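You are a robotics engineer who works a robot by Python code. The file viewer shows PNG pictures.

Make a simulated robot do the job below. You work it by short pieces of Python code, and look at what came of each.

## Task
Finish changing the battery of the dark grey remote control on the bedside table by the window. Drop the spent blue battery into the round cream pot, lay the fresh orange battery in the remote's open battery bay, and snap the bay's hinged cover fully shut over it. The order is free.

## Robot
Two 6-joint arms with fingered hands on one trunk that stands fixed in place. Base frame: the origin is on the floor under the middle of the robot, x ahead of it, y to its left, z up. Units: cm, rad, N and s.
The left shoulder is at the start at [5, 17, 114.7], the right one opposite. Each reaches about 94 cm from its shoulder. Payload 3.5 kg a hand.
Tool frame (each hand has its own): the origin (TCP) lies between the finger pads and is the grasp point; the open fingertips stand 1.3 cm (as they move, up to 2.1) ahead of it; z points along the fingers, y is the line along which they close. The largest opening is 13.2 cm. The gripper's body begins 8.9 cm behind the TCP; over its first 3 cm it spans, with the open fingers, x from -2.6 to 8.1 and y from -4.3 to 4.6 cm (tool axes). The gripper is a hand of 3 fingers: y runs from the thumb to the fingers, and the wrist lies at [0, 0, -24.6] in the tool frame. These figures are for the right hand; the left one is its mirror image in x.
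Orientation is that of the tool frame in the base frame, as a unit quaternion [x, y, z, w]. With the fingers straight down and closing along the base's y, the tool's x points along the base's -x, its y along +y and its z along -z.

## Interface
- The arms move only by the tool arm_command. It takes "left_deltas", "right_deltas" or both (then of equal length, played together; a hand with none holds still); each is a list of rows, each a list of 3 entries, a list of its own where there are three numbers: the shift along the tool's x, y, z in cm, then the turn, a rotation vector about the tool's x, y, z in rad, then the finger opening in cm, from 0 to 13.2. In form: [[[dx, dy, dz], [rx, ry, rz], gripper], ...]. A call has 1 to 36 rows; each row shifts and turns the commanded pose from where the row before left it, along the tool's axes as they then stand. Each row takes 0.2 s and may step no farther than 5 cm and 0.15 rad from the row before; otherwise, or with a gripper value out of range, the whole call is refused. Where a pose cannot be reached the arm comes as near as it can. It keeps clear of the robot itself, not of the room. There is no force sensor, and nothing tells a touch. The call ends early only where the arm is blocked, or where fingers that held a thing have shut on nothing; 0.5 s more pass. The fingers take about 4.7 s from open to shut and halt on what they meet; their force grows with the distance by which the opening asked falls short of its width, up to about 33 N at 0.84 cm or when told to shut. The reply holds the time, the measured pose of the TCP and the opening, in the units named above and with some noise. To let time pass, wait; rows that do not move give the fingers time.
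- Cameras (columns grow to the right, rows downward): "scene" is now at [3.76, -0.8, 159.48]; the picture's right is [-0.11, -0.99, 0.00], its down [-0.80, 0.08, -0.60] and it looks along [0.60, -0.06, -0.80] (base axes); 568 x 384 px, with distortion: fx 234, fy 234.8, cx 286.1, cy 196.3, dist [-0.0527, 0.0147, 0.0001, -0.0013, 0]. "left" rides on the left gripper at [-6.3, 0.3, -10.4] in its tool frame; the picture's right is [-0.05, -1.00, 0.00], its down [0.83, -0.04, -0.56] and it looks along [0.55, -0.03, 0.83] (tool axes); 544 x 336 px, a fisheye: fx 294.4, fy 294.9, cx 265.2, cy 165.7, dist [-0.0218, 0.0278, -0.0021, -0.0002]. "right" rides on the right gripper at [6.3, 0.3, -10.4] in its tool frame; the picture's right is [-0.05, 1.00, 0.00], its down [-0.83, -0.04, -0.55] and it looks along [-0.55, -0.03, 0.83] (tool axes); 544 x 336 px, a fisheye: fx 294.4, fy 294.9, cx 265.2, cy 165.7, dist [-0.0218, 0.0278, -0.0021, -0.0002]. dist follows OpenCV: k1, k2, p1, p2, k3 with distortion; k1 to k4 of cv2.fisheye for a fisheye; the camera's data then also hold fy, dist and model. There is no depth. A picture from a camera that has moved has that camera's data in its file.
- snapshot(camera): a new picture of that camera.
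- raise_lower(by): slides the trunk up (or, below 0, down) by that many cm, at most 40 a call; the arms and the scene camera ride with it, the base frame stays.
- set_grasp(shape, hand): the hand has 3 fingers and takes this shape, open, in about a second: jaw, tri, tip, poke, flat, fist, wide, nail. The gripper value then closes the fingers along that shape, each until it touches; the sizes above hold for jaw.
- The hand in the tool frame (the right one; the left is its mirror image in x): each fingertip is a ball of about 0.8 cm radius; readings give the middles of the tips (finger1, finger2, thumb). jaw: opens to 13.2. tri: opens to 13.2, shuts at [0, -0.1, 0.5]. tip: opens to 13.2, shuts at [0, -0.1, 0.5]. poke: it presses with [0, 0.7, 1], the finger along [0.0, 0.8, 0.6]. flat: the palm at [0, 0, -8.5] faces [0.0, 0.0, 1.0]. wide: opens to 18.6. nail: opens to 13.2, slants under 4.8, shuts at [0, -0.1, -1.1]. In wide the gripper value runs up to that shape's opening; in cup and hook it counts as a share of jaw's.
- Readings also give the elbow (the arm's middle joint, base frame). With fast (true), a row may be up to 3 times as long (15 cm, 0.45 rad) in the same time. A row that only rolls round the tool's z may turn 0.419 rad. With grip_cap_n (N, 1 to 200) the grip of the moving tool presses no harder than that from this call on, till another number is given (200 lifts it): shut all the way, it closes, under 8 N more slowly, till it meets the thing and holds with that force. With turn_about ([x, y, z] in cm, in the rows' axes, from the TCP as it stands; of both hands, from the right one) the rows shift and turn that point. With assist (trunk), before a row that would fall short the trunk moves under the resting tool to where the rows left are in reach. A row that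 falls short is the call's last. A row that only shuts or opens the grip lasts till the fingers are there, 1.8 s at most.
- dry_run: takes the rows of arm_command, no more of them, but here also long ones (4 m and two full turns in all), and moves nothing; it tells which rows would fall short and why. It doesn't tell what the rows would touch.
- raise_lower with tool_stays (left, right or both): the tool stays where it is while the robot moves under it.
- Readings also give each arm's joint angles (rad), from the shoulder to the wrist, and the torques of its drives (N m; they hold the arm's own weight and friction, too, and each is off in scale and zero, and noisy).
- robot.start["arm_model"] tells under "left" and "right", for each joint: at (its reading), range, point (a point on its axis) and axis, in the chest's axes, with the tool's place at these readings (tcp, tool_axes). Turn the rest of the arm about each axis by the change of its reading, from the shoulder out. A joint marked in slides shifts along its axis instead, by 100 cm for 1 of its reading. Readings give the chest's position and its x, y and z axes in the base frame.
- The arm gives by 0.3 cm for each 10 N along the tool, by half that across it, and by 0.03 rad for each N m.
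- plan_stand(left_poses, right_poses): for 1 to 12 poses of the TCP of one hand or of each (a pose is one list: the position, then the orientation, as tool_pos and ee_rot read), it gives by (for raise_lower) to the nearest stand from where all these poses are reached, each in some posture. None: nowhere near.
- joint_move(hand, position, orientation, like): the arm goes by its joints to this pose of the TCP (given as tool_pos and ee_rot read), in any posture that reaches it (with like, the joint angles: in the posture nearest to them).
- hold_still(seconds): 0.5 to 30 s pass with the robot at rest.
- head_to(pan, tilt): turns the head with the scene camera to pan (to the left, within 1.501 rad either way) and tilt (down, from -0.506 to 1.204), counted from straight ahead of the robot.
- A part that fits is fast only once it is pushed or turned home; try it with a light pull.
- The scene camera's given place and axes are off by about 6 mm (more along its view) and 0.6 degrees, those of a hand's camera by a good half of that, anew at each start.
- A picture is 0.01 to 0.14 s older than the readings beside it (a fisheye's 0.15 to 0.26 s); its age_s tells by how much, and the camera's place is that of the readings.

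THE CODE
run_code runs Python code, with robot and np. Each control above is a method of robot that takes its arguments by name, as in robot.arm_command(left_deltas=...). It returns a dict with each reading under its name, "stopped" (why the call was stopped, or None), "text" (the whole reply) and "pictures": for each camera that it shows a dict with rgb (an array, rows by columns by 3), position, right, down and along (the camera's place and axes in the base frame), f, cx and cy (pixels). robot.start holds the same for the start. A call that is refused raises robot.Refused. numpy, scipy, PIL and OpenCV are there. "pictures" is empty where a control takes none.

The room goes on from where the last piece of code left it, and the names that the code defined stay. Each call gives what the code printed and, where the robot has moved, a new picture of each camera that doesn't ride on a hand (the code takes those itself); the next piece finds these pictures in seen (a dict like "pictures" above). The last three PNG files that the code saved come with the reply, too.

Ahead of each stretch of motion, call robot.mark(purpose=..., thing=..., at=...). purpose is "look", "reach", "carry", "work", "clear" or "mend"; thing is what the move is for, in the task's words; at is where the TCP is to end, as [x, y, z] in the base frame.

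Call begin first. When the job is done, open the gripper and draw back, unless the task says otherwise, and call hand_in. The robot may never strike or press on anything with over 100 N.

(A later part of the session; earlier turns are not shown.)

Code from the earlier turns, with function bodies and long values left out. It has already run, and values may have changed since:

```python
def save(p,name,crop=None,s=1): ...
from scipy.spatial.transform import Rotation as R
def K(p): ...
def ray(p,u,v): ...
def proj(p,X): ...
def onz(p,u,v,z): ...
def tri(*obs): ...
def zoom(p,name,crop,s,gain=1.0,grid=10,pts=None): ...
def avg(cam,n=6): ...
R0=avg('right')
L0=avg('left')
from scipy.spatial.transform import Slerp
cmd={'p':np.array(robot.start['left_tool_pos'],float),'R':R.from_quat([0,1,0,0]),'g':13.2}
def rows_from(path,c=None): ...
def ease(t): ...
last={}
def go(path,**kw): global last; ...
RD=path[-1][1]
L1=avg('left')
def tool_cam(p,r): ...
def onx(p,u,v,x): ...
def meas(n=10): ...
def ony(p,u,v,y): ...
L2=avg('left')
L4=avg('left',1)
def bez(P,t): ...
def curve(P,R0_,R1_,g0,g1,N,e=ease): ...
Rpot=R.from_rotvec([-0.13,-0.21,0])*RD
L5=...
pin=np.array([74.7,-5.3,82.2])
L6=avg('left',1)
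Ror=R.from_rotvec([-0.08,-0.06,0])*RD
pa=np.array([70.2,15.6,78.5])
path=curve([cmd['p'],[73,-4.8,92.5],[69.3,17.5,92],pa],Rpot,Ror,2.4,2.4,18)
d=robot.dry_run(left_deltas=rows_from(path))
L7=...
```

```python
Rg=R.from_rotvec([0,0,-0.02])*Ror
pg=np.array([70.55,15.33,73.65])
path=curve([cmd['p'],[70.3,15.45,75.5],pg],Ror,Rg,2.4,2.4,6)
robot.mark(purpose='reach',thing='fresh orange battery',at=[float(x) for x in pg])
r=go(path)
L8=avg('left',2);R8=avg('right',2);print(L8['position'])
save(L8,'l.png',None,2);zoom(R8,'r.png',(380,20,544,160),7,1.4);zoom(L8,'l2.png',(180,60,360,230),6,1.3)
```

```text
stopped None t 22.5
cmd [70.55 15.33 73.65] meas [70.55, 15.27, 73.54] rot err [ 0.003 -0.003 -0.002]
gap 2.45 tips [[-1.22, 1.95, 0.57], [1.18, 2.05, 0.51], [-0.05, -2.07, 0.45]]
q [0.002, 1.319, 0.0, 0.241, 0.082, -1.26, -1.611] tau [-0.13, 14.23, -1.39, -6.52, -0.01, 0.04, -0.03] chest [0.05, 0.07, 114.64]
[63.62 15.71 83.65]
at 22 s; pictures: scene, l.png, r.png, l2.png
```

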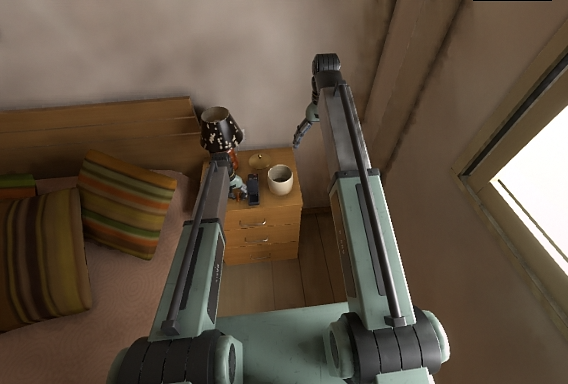

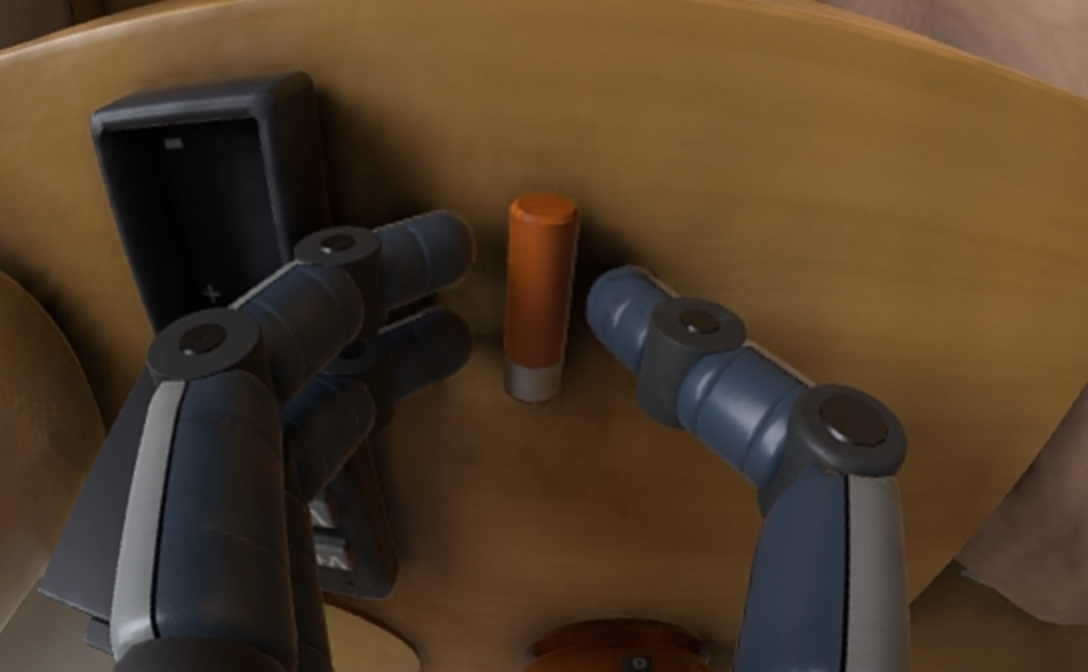

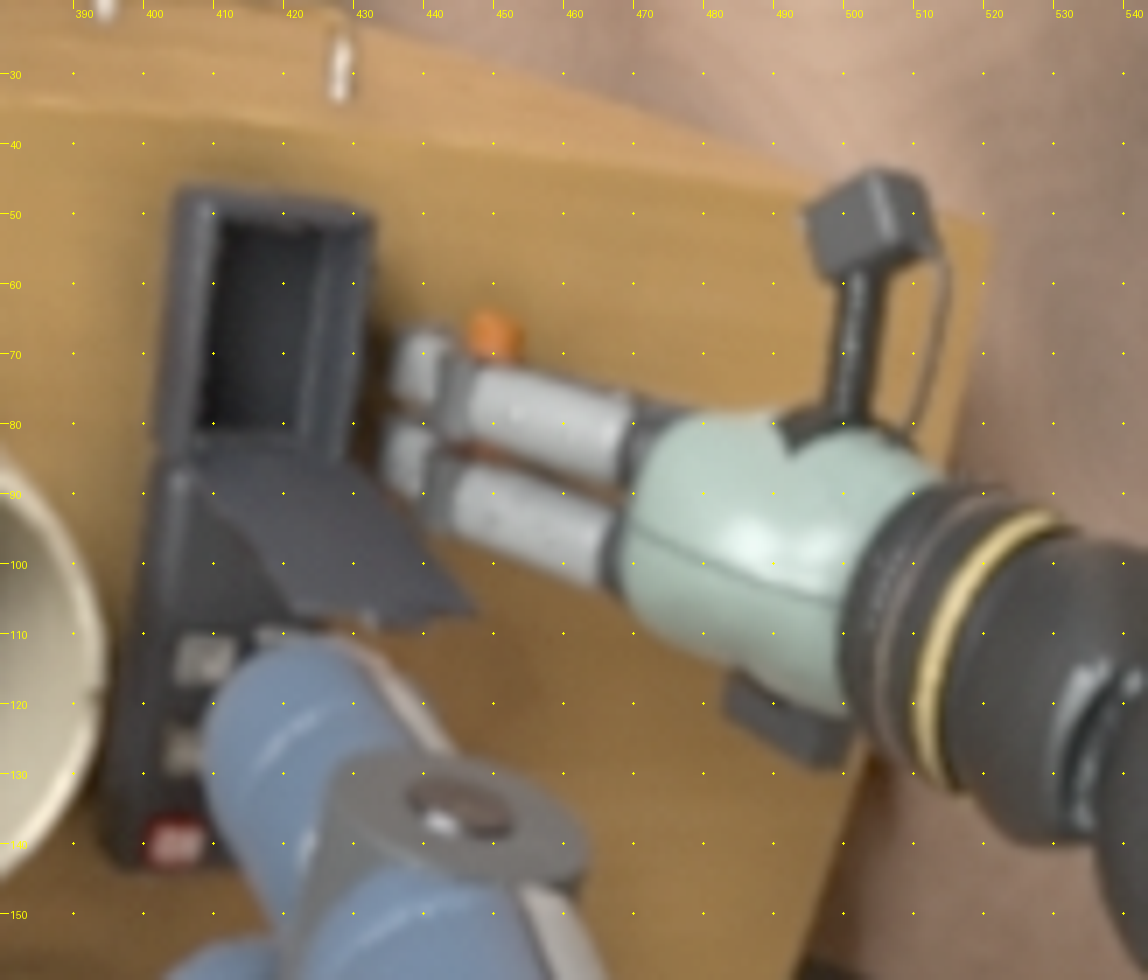

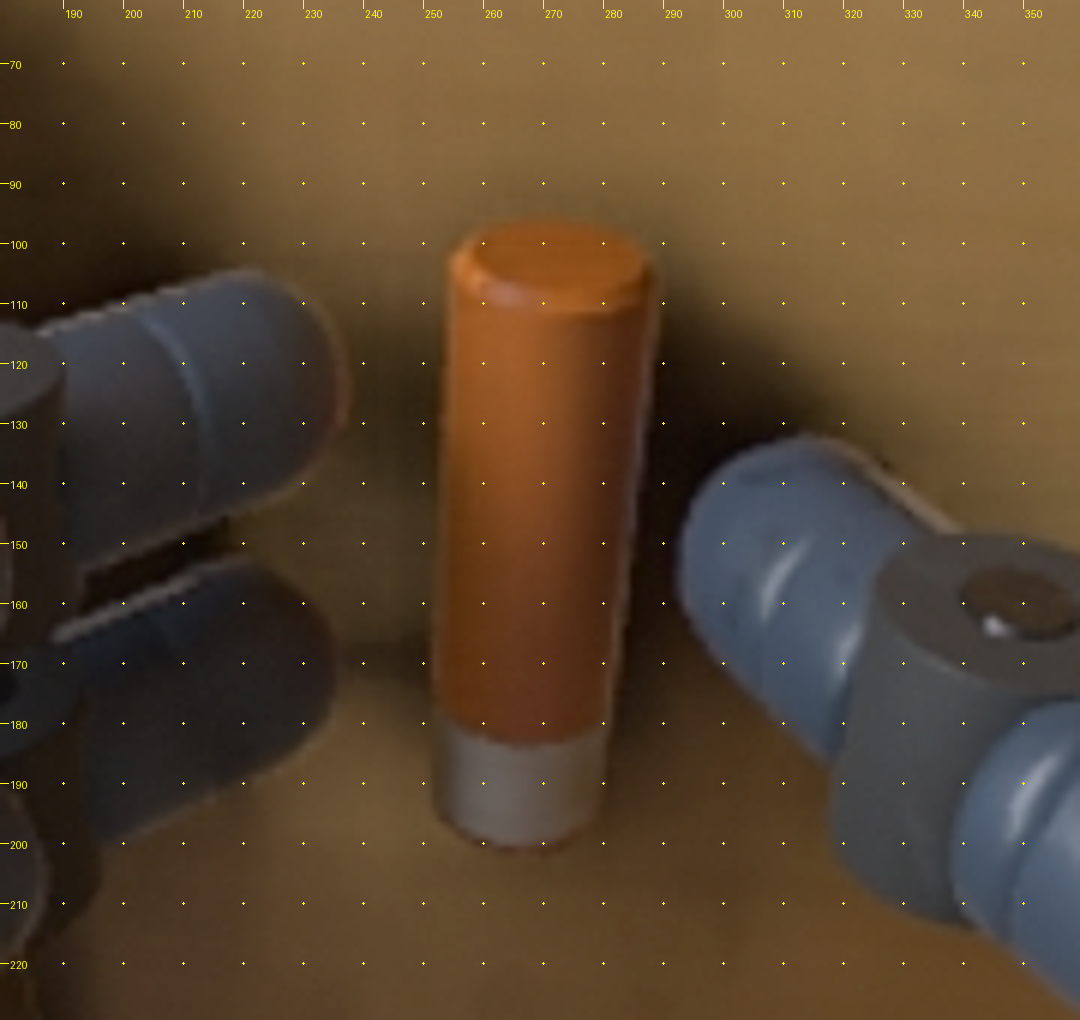

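```python
pg2=np.array([70.55,15.47,73.65])
robot.mark(purpose='reach',thing='fresh orange battery',at=[float(x) for x in pg2])
r=go([(pg2,Rg,2.0),(pg2,Rg,0.0)],grip_cap_n=8)
L9=avg('left',2);print(L9['position'])
zoom(L9,'l2.png',(180,60,360,230),6,1.3)
```

```text
stopped None t 24.3
cmd [70.55 15.47 73.65] meas [70.5, 15.36, 73.66] rot err [ 0.001 -0.001 -0.006]
gap 0.95 tips [[-1.18, 1.19, 0.51], [1.25, 1.26, 0.55], [-0.03, -1.32, 0.3]]
q [0.005, 1.319, 0.0, 0.241, 0.084, -1.262, -1.613] tau [-0.13, 15.82, -1.44, -6.35, 0.04, 0.13, -0.04] chest [0.06, 0.07, 114.64]
[63.59 15.88 83.63]
at 24 s; pictures: scene, l2.png
```

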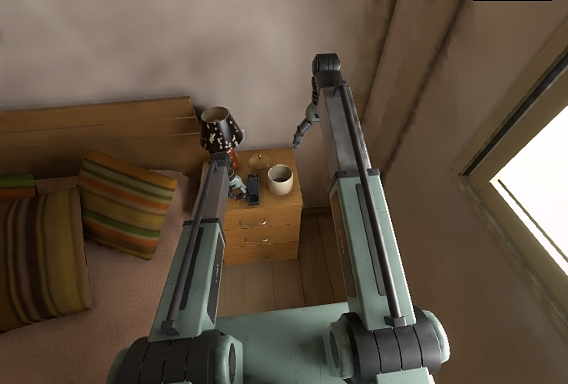

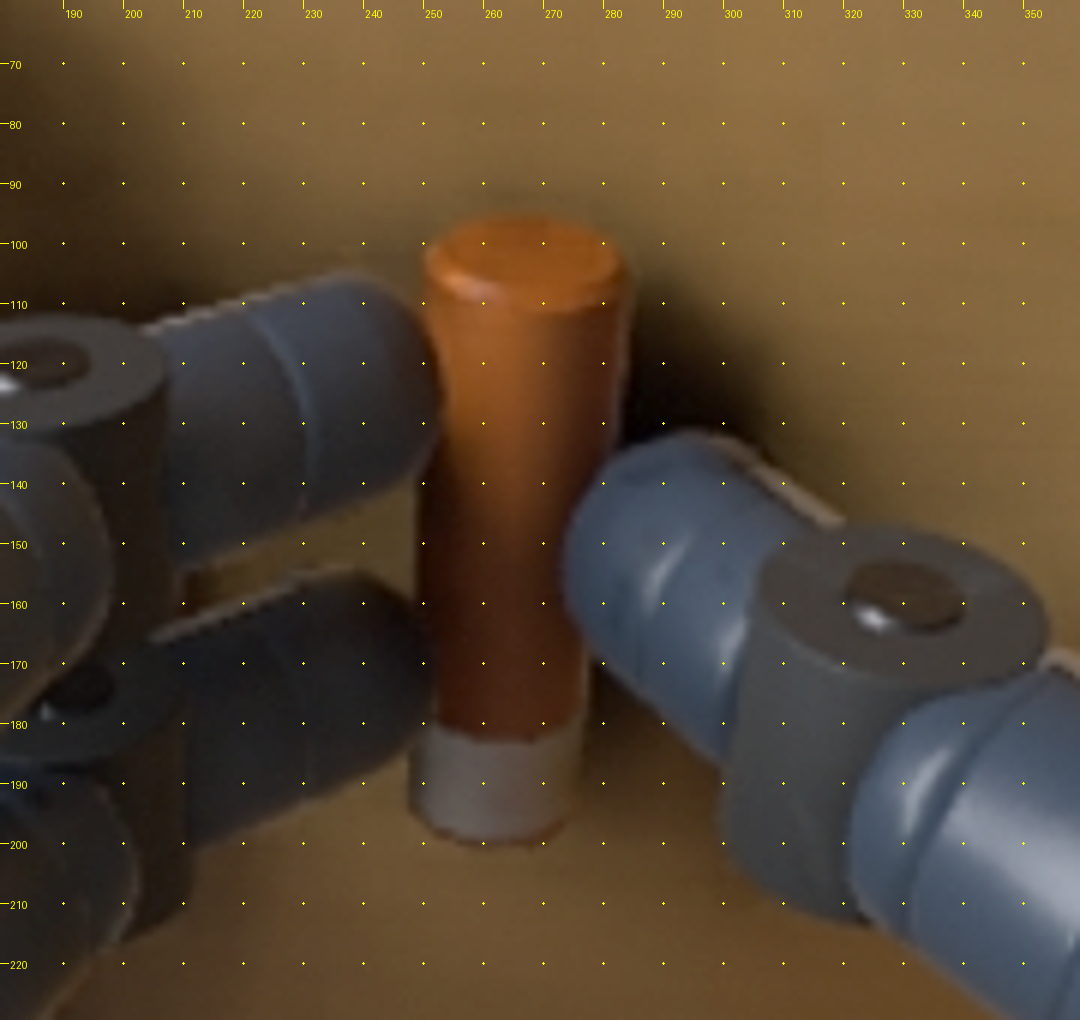

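```python
Rb=R.from_rotvec([0,-0.06,0])*RD
pb=np.array([68.7,8.15,76.7])
path=curve([cmd['p'],[70.3,15.5,79.3],[68.2,11.5,79.2],[68.7,8.15,78.6],pb],Rg,Rb,0,0,14)
for p in path: print(p[0].round(1))
robot.mark(purpose='carry',thing='fresh orange battery',at=[68.7,8.15,75.5])
r=go(path)
L10=avg('left',4);R10=avg('right',2);print(L10['position'])
save(L10,'l.png',None,2);zoom(R10,'r.png',(380,20,544,160),7,1.4);zoom(L10,'l2.png',(180,40,360,230),6,1.7)
```

```text
[70.5 15.5 73.8]
[70.5 15.5 74.3]
[70.4 15.4 75. ]
[70.3 15.2 75.9]
[70.1 14.7 76.9]
[69.7 14.  77.7]
[69.4 13.  78.3]
[69.1 11.8 78.6]
[68.8 10.6 78.5]
[68.7  9.6 78.3]
[68.7  8.8 77.9]
[68.7  8.3 77.3]
[68.7  8.2 76.9]
[68.7  8.2 76.7]
stopped None t 27.7
cmd [68.7   8.15 76.7 ] meas [68.76, 7.98, 76.53] rot err [-0.004 -0.    -0.002]
gap 0.91 tips [[-1.18, 1.19, 0.51], [1.25, 1.26, 0.55], [-0.01, -1.24, 0.38]]
q [-0.141, 1.36, 0.0, 0.223, -0.005, -1.302, -1.428] tau [-0.19, 15.44, -1.31, -5.37, 0.01, 0.25, -0.02] chest [0.06, 0.06, 114.64]
[61.8   7.79 86.56]
at 28 s; pictures: scene, l.png, r.png, l2.png
```

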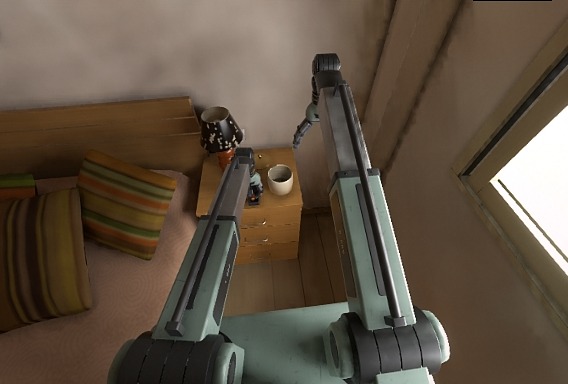

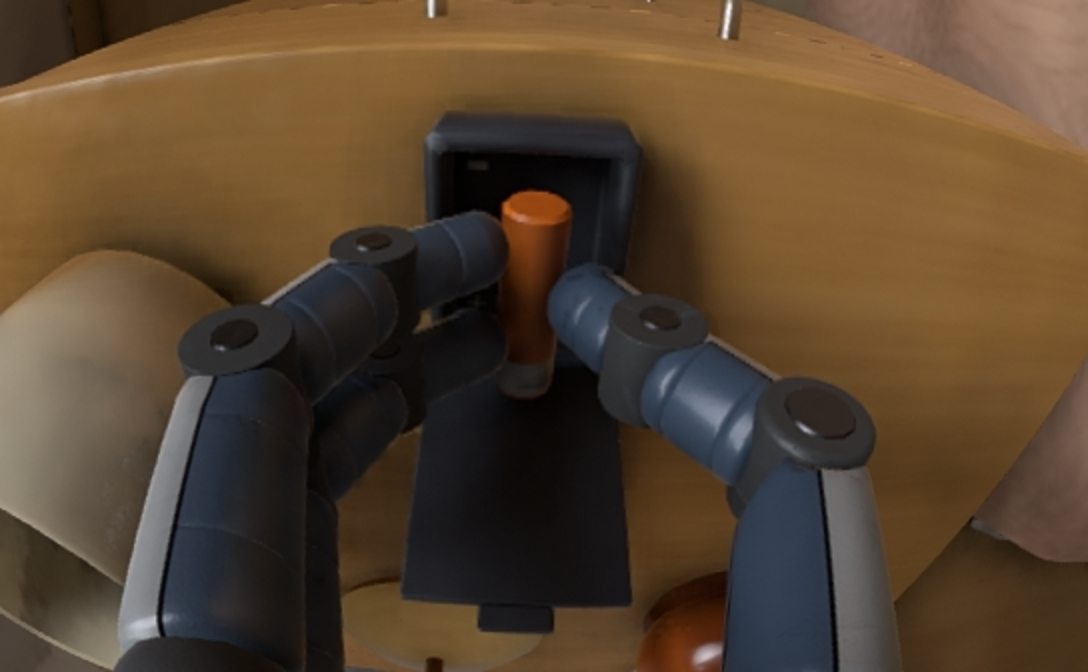

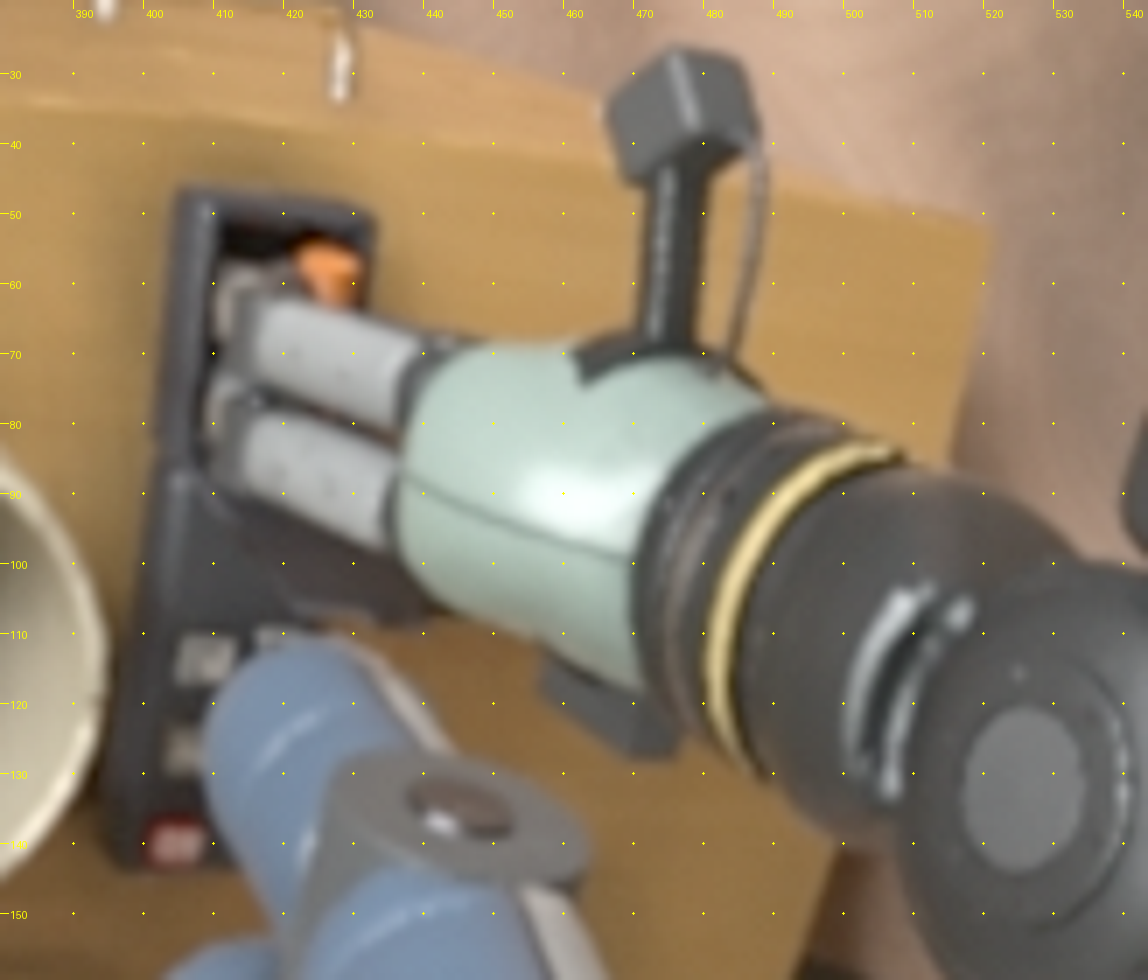

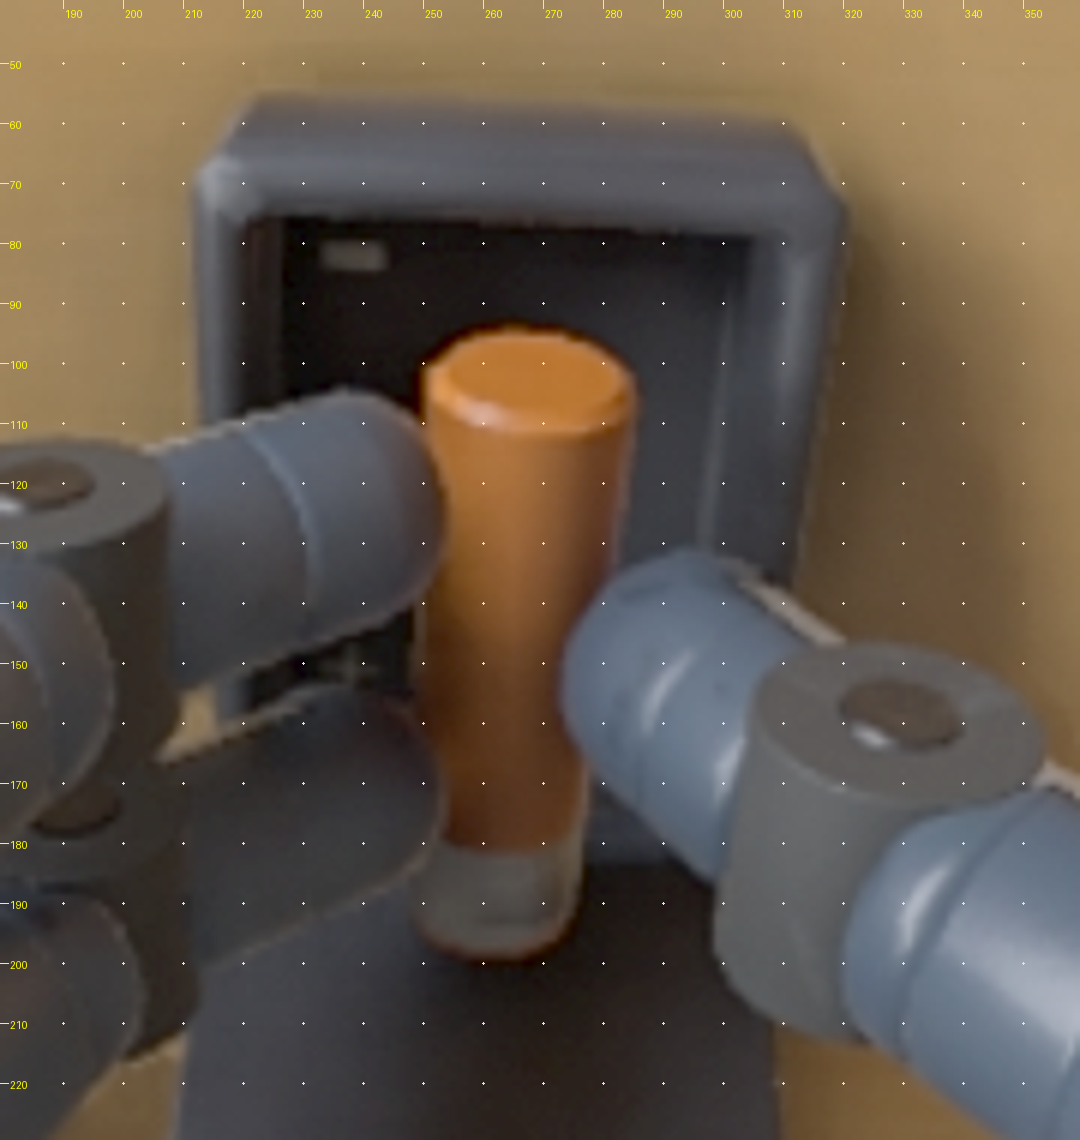

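```python
zb=76.58-0.78
for z in [zb-0.3,zb]:
    print('batt',onz(L10,267.7,102.5,z).round(2),onz(L10,261.5,191,z).round(2))
for z in [74.0,74.3]:
  print(z,{nm:onz(L10,*uv,z).round(2) for nm,uv in dict(nr=(221,75.5),nl=(310,79.5),no=(212,68),nlo=(320.5,73.5),hinge=(288,183)).items()})
print('near inner',tri((L10,221,75.5),(L7,105,40.5),(L1,24,70)),tri((L10,310,79.5),(L7,170,36.5),(L1,67,63.5)))
print('cover top left',tri((L10,315.5,302),(L1,45,223),(L4,23.5,249.5),(L5,530.5,141)),'right',tri((L10,201,299),(L5,471.5,128),(L8,20,295)))
print('tab',tri((L10,276.5,316),(L1,21,228),(L5,515.5,145)),tri((L10,239.5,315),(L1,3.5,224),(L5,497.5,141.5)))
print('batt end',tri((L10,267.7,102.5),(R10,427,55.5)),tri((L8,271.5,103.5),(R0,450.5,65.3)))
```

```text
batt [66.88  8.11 75.5 ] [71.73  8.08 75.5 ]
batt [66.74  8.1  75.8 ] [71.46  8.07 75.8 ]
74.0 {'nr': array([66.31,  5.97, 74.  ]), 'nl': array([66.28,  9.99, 74.  ]), 'no': array([65.95,  5.57, 74.  ]), 'nlo': array([65.94, 10.43, 74.  ]), 'hinge': array([72.39,  9.57, 74.  ])}
74.3 {'nr': array([66.2 ,  6.02, 74.3 ]), 'nl': array([66.17,  9.94, 74.3 ]), 'no': array([65.85,  5.62, 74.3 ]), 'nlo': array([65.84, 10.37, 74.3 ]), 'hinge': array([72.14,  9.53, 74.3 ])}
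near inner (array([66.33,  5.99, 74.11]), [0.06, 0.03, 0.04]) (array([66.33,  9.99, 74.01]), [0.05, 0.04, 0.02])
cover top left (array([73.37, 10.48, 80.87]), [0.09, 0.04, 0.17, 0.17]) right (array([73.38,  5.53, 80.87]), [0.1, 0.11, 0.1])
tab (array([73.5 ,  8.79, 81.4 ]), [0.07, 0.1, 0.12]) (array([73.46,  7.22, 81.45]), [0.1, 0.09, 0.09])
batt end (array([66.93,  8.11, 75.4 ]), [0.0, 0.0]) (array([68.88, 15.24, 72.37]), [0.0, 0.0])
at 28 s; pictures: none, as the robot has not moved
```

```python
pl=np.array([68.66,8.1,75.55])
robot.mark(purpose='carry',thing='fresh orange battery',at=[float(x) for x in pl])
r=go(curve([cmd['p'],pl],Rb,Rb,0,0,3))
L11=avg('left',2);print(L11['position'])
zoom(L11,'l2.png',(180,40,360,230),6,1.7)
```

```text
stopped None t 28.7
cmd [68.66  8.1  75.55] meas [68.45, 8.01, 75.49] rot err [-0.004 -0.    -0.002]
gap 0.91 tips [[-1.18, 1.19, 0.51], [1.25, 1.26, 0.55], [-0.01, -1.24, 0.38]]
q [-0.143, 1.342, 0.0, 0.225, -0.005, -1.285, -1.426] tau [-0.52, 15.4, -1.47, -5.5, -0.02, 0.26, 0.0] chest [0.07, 0.06, 114.64]
[61.7   7.68 85.46]
at 29 s; pictures: scene, l2.png
```

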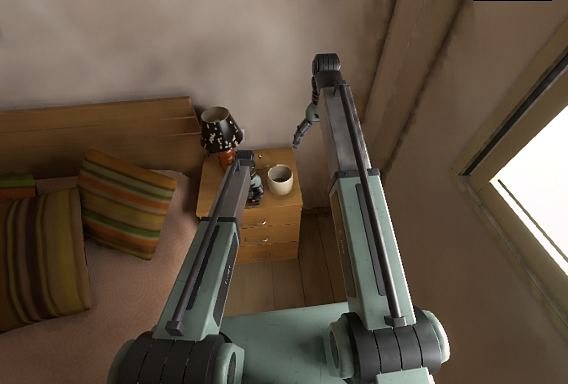

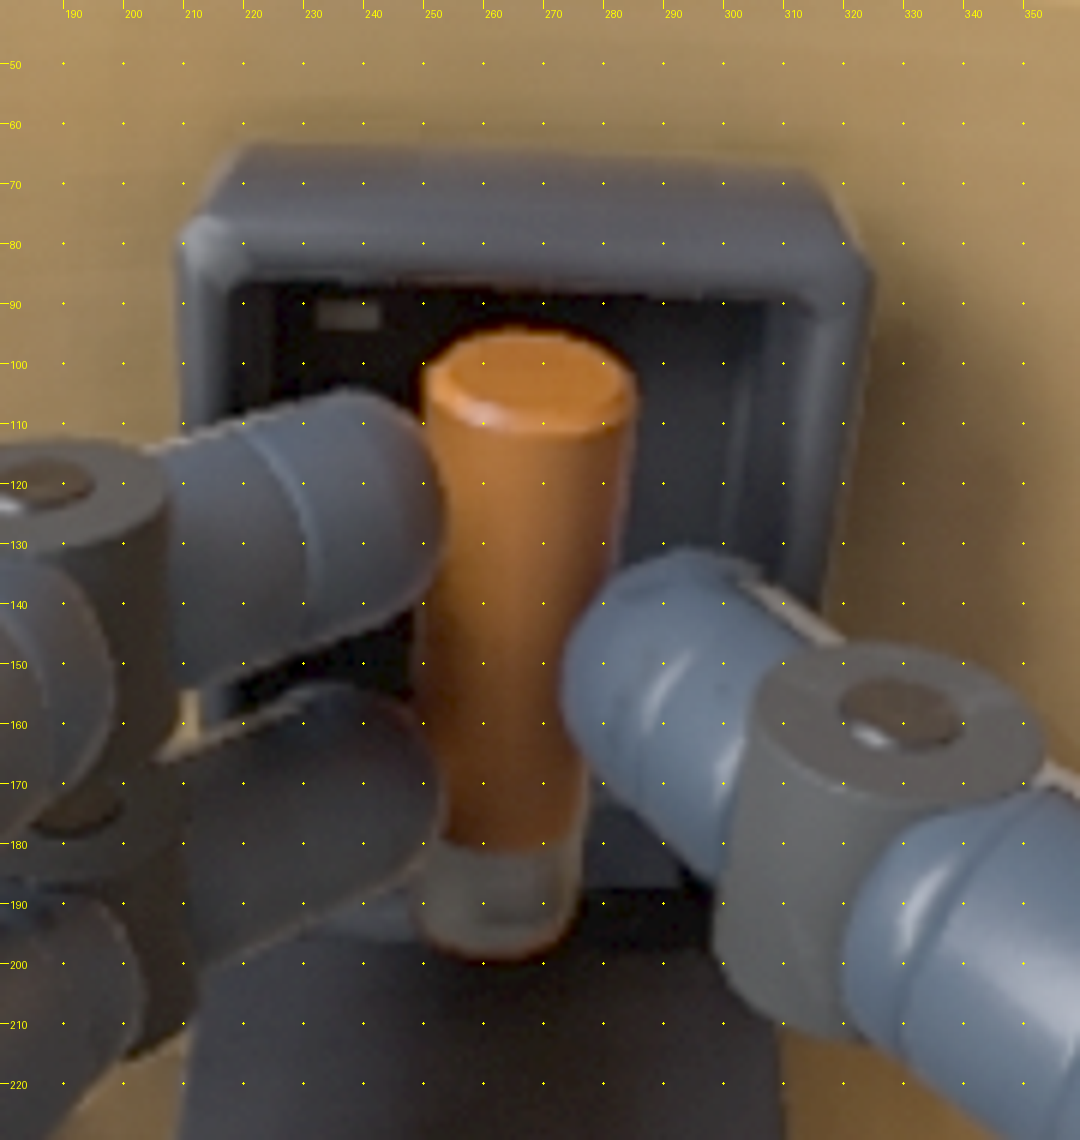

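```python
pl2=pl+[0.03,0,-0.12]
robot.mark(purpose='clear',thing='fresh orange battery',at=[float(x) for x in pl2])
r=go([(pl2,Rb,1.3),(pl2,Rb,1.8),(pl2,Rb,1.8)])
L12=avg('left',2);R12=avg('right',2);print(L12['position'])
zoom(L12,'l2.png',(180,40,360,230),6,1.7);zoom(R12,'r.png',(380,20,544,160),7,1.4)
```

```text
stopped None t 29.9
cmd [68.69  8.1  75.43] meas [68.71, 7.92, 75.22] rot err [-0.004 -0.    -0.002]
gap 1.94 tips [[-1.16, 1.78, 0.49], [1.15, 1.67, 0.49], [-0.01, -1.78, 0.33]]
q [-0.141, 1.342, 0.0, 0.225, -0.005, -1.283, -1.426] tau [-0.02, 15.64, -1.37, -5.67, -0.09, 0.14, -0.02] chest [0.06, 0.05, 114.64]
[61.76  7.66 85.45]
at 30 s; pictures: scene, l2.png, r.png
```

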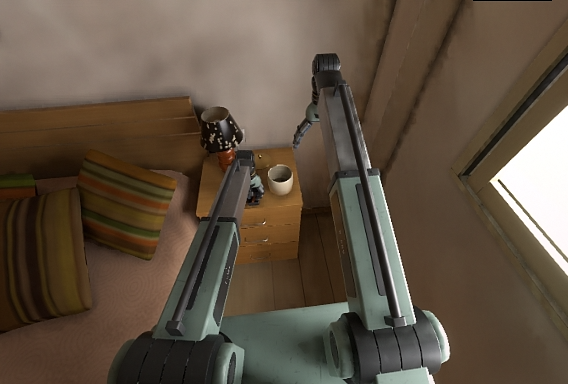

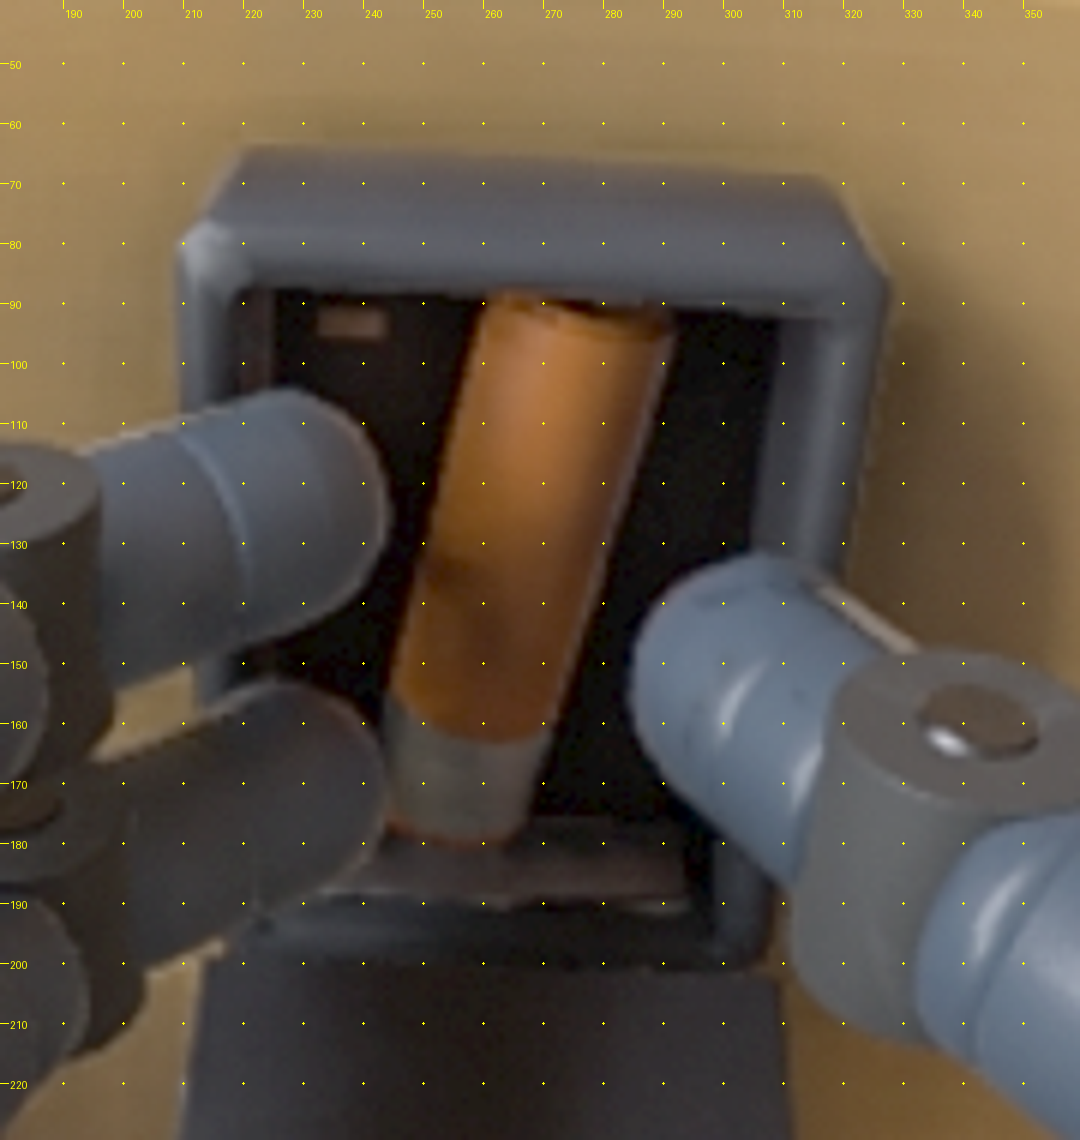

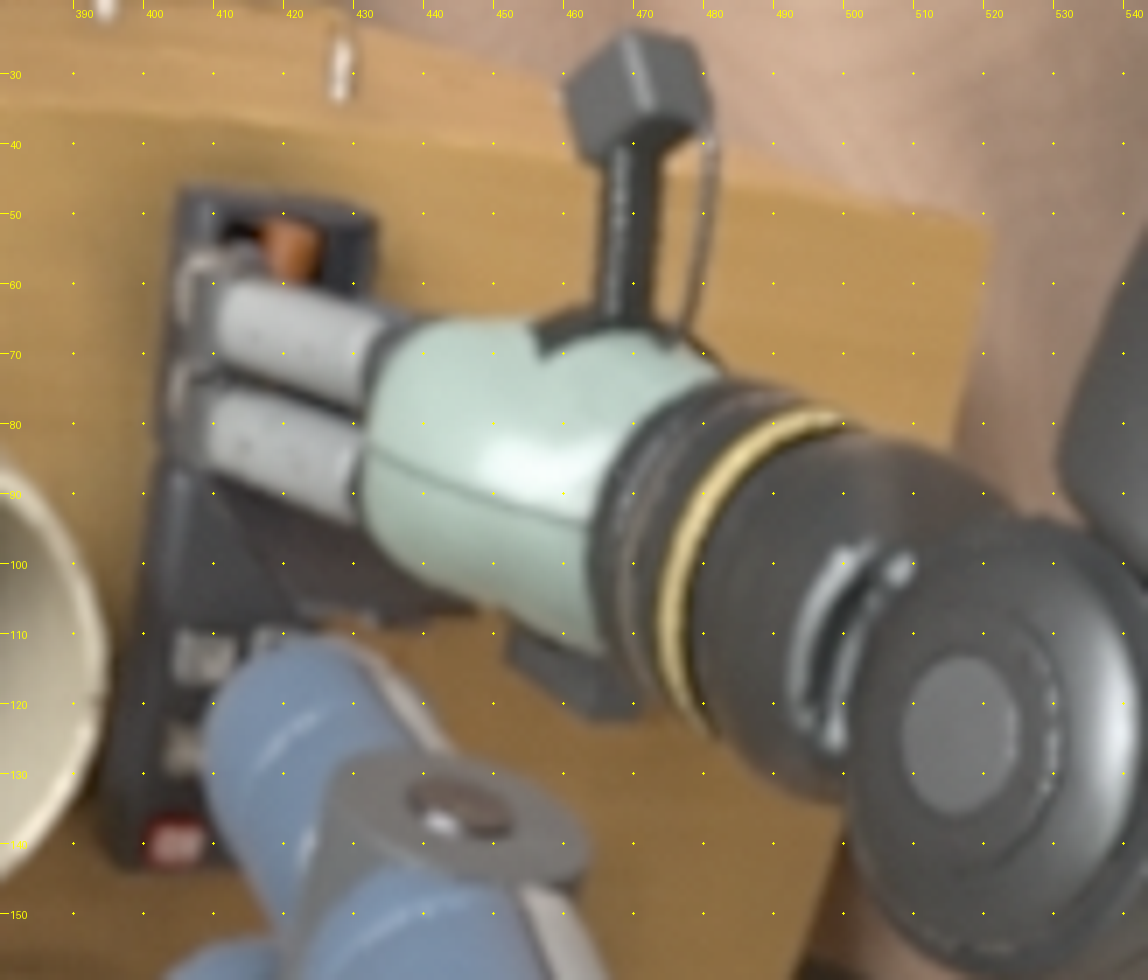

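```python
from scipy.interpolate import CubicSpline
def spline(P,R0_,R1_,gs,N,e=ease):
    P=np.array(P,float);s=np.r_[0,np.cumsum(np.linalg.norm(np.diff(P,axis=0),axis=1))];s/=s[-1]
    cs=CubicSpline(s,P,bc_type='natural');sl=Slerp([0,1],R.concatenate([R0_,R1_]))
    return [(cs(e(i/N)),sl(min(1,1.5*e(i/N))),gs(i)) for i in range(1,N+1)]
Rc=R.from_rotvec([0,-0.17,0])*RD
pc=np.array([76.7,8.8,80.6])
path=spline([cmd['p'],[68.9,8.2,80.5],[70.4,8.4,84.0],[73.2,8.6,85.1],[76.0,8.8,84.4],[76.9,8.8,82.6],pc],Rb,Rc,lambda i:1.8 if i<5 else 0.0,16)
for p in path: print(p[0].round(1))
d=robot.dry_run(left_deltas=rows_from(path));print(d['text'])
if 'every row is in reach' in d['text']:
    robot.mark(purpose='reach',thing="battery bay's hinged cover",at=[float(x) for x in pc])
    r=go(path,grip_cap_n=200)
    L13=avg('left',2);R13=avg('right',4)
    save(L13,'l.png',None,2);zoom(R13,'r.png',(380,20,544,160),7,1.4)
```

```text
[68.7  8.1 75.6]
[68.7  8.1 76.2]
[68.7  8.1 77.1]
[68.7  8.1 78.3]
[68.8  8.2 79.8]
[69.1  8.2 81.4]
[69.7  8.3 83. ]
[70.8  8.4 84.3]
[72.4  8.5 85. ]
[74.2  8.7 85.1]
[75.7  8.8 84.6]
[76.6  8.8 83.5]
[76.9  8.8 82.3]
[76.9  8.8 81.4]
[76.7  8.8 80.8]
[76.7  8.8 80.6]
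every row is in reach
left fingertips at the last pose, as now bent (base frame): [[75.6, 7.0, 79.7], [78.0, 7.0, 80.1], [76.8, 10.5, 80.0]]
stopped None t 33.5
cmd [76.7  8.8 80.6] meas [76.75, 8.64, 80.41] rot err [ 0.002 -0.006  0.   ]
gap 0.0 tips [[-1.28, 0.52, 0.33], [1.18, 0.49, 0.5], [-0.1, -0.41, 0.21]]
q [-0.122, 1.428, 0.0, 0.267, -0.023, -1.264, -1.443] tau [-0.21, 16.69, -1.39, -3.82, -0.04, 0.38, -0.04] chest [0.07, 0.06, 114.64]
at 34 s; pictures: scene, l.png, r.png
```

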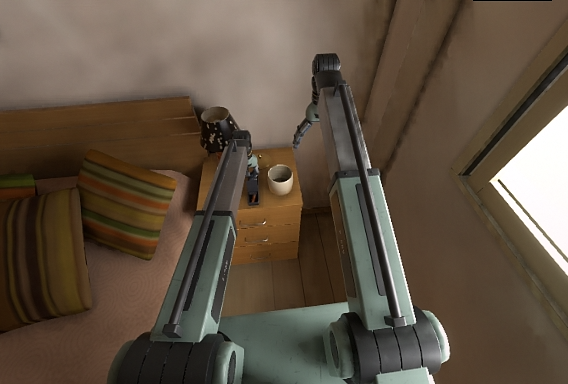

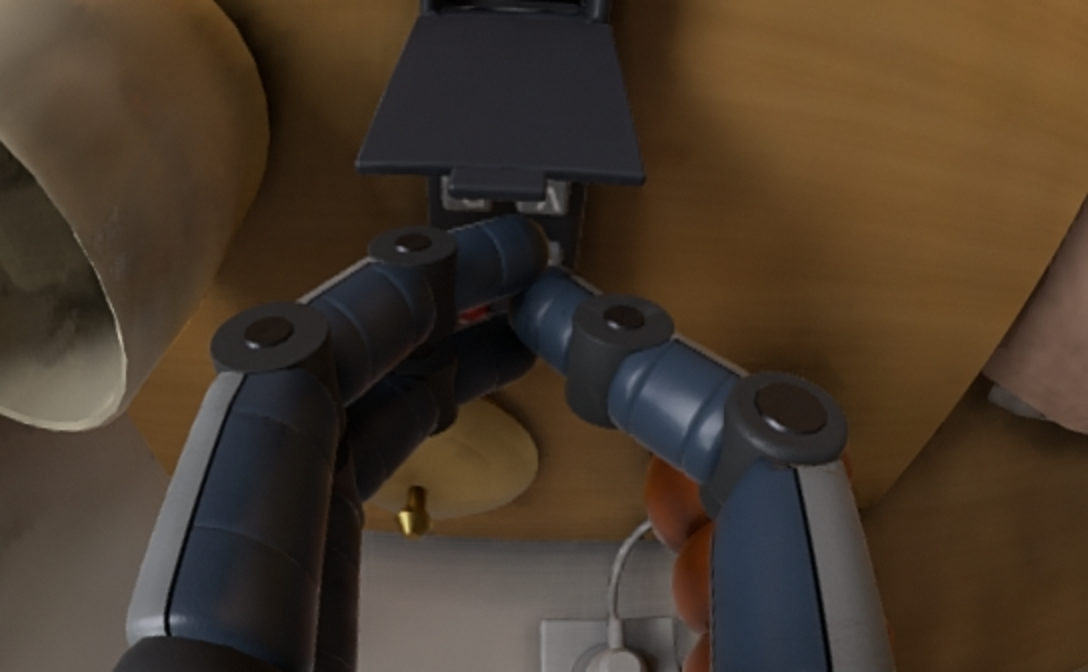

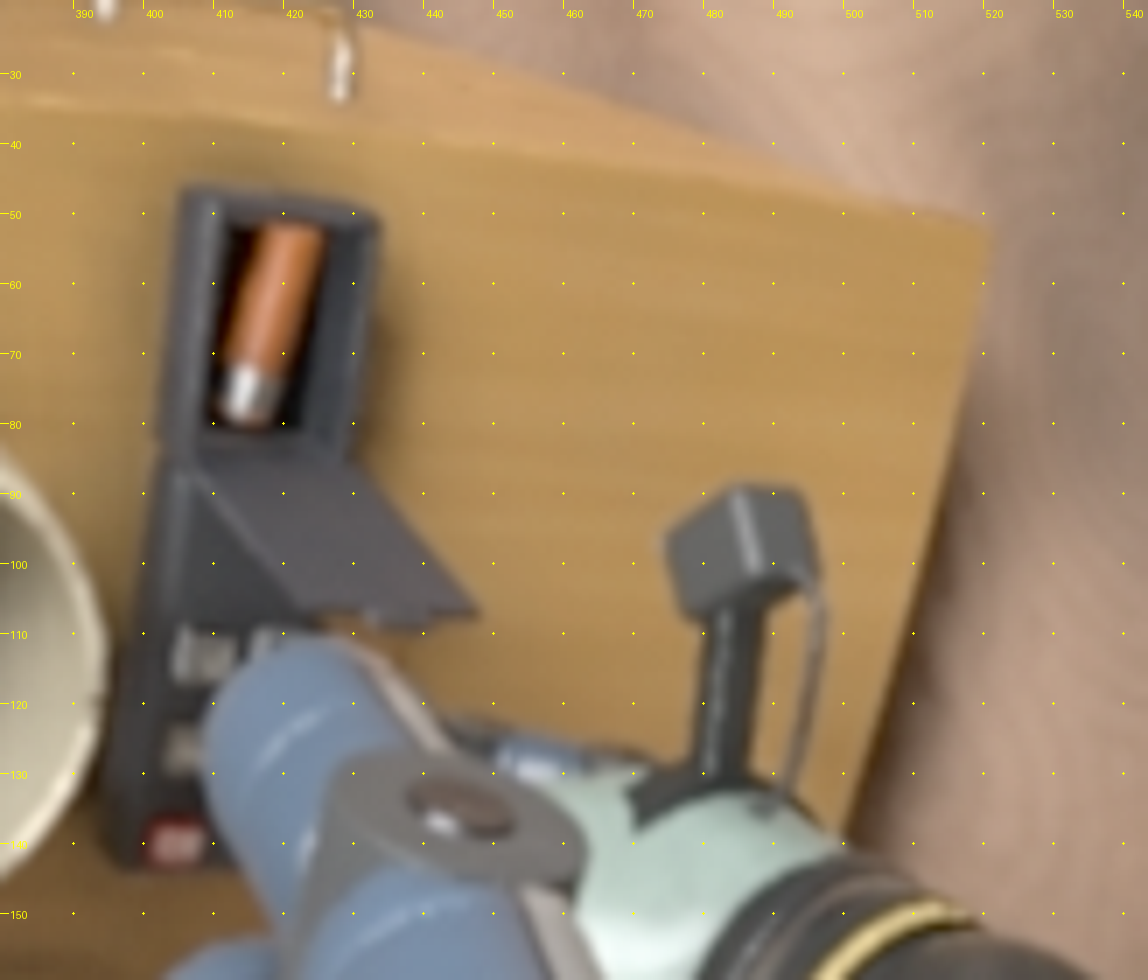

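```python
off=Rc.apply([-1.28,0.5,0.33]);print(off)
def arc(th,r_=5.3,d_=0.95):
    t=np.radians(th)
    tip=np.array([72.2-r_*np.cos(t)+d_*np.sin(t),8.1,74.6+r_*np.sin(t)+d_*np.cos(t)])
    return tip-off+[0,0.13,0.13]
path=[((cmd['p']+arc(102))/2,Rc,0.0)]+[(arc(t),Rc,0.0) for t in [102,95,87,78,69,60,52,46]]
robot.mark(purpose='work',thing="battery bay's hinged cover",at=[float(x) for x in arc(0)])
r=go(path)
L14=avg('left',2);R14=avg('right',4)
save(L14,'l.png',None,2);zoom(R14,'r.png',(380,20,544,160),7,1.4)
```

```text
[-1.20571833 -0.5        -0.54179638]
stopped None t 35.7
cmd [70.41  8.73 79.74] meas [70.35, 8.69, 79.69] rot err [ 0.002 -0.004 -0.002]
gap 0.0 tips [[-1.2, 0.46, 0.49], [1.18, 0.49, 0.5], [0.01, -0.41, 0.33]]
q [-0.136, 1.4, 0.0, 0.208, -0.026, -1.237, -1.428] tau [-0.33, 15.09, -1.33, -4.32, -0.02, 0.32, -0.02] chest [0.06, 0.06, 114.64]
at 36 s; pictures: scene, l.png, r.png
```

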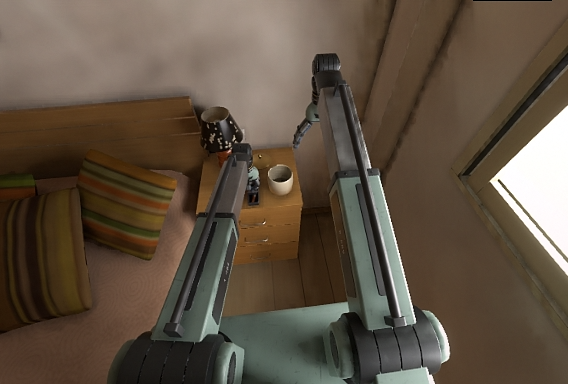

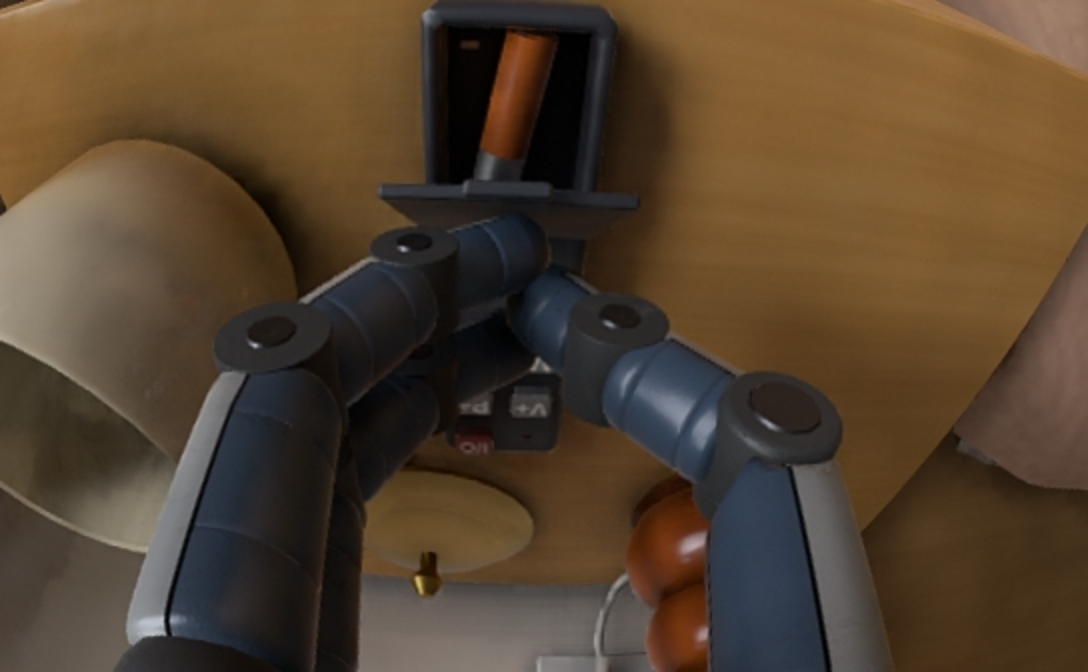

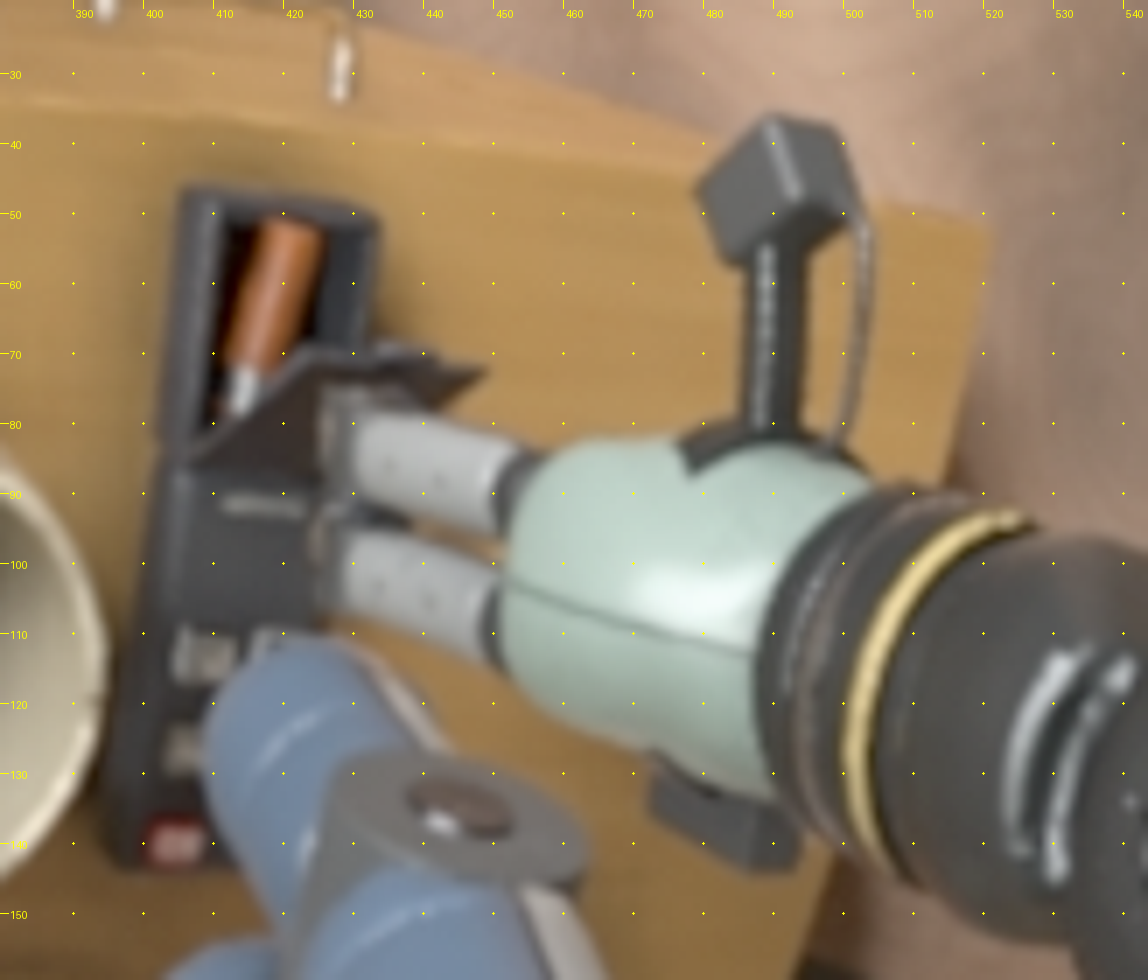

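```python
print('cover corner',tri((L14,319.5,101),(R14,449,72.5)),tri((L14,189,95),(R14,422,69.5)))
path=[(arc(t),Rc,0.0) for t in [40,32,24,16,10,5,2,0]]+[(arc(0)-[0,0,0.2],Rc,0.0)]
r=go(path)
L15=avg('left',2);R15=avg('right',4);print(L15['position'])
zoom(L15,'l2.png',(170,30,370,230),5,1.7);zoom(R15,'r.png',(380,20,544,160),7,1.4)
```

```text
cover corner (array([68.61, 10.89, 78.26]), [0.13, 0.13]) (array([68.32,  5.47, 78.77]), [0.14, 0.14])
stopped None t 38.3
cmd [68.11  8.73 76.02] meas [68.11, 8.66, 75.9] rot err [ 0.    -0.004  0.   ]
gap 0.0 tips [[-1.26, 0.49, 0.44], [1.18, 0.49, 0.5], [0.01, -0.41, 0.33]]
q [-0.141, 1.335, 0.0, 0.194, -0.028, -1.171, -1.421] tau [-0.09, 13.47, -1.41, -5.2, -0.06, 0.07, -0.05] chest [0.05, 0.05, 114.64]
[60.17  8.12 85.31]
at 38 s; pictures: scene, l2.png, r.png
```

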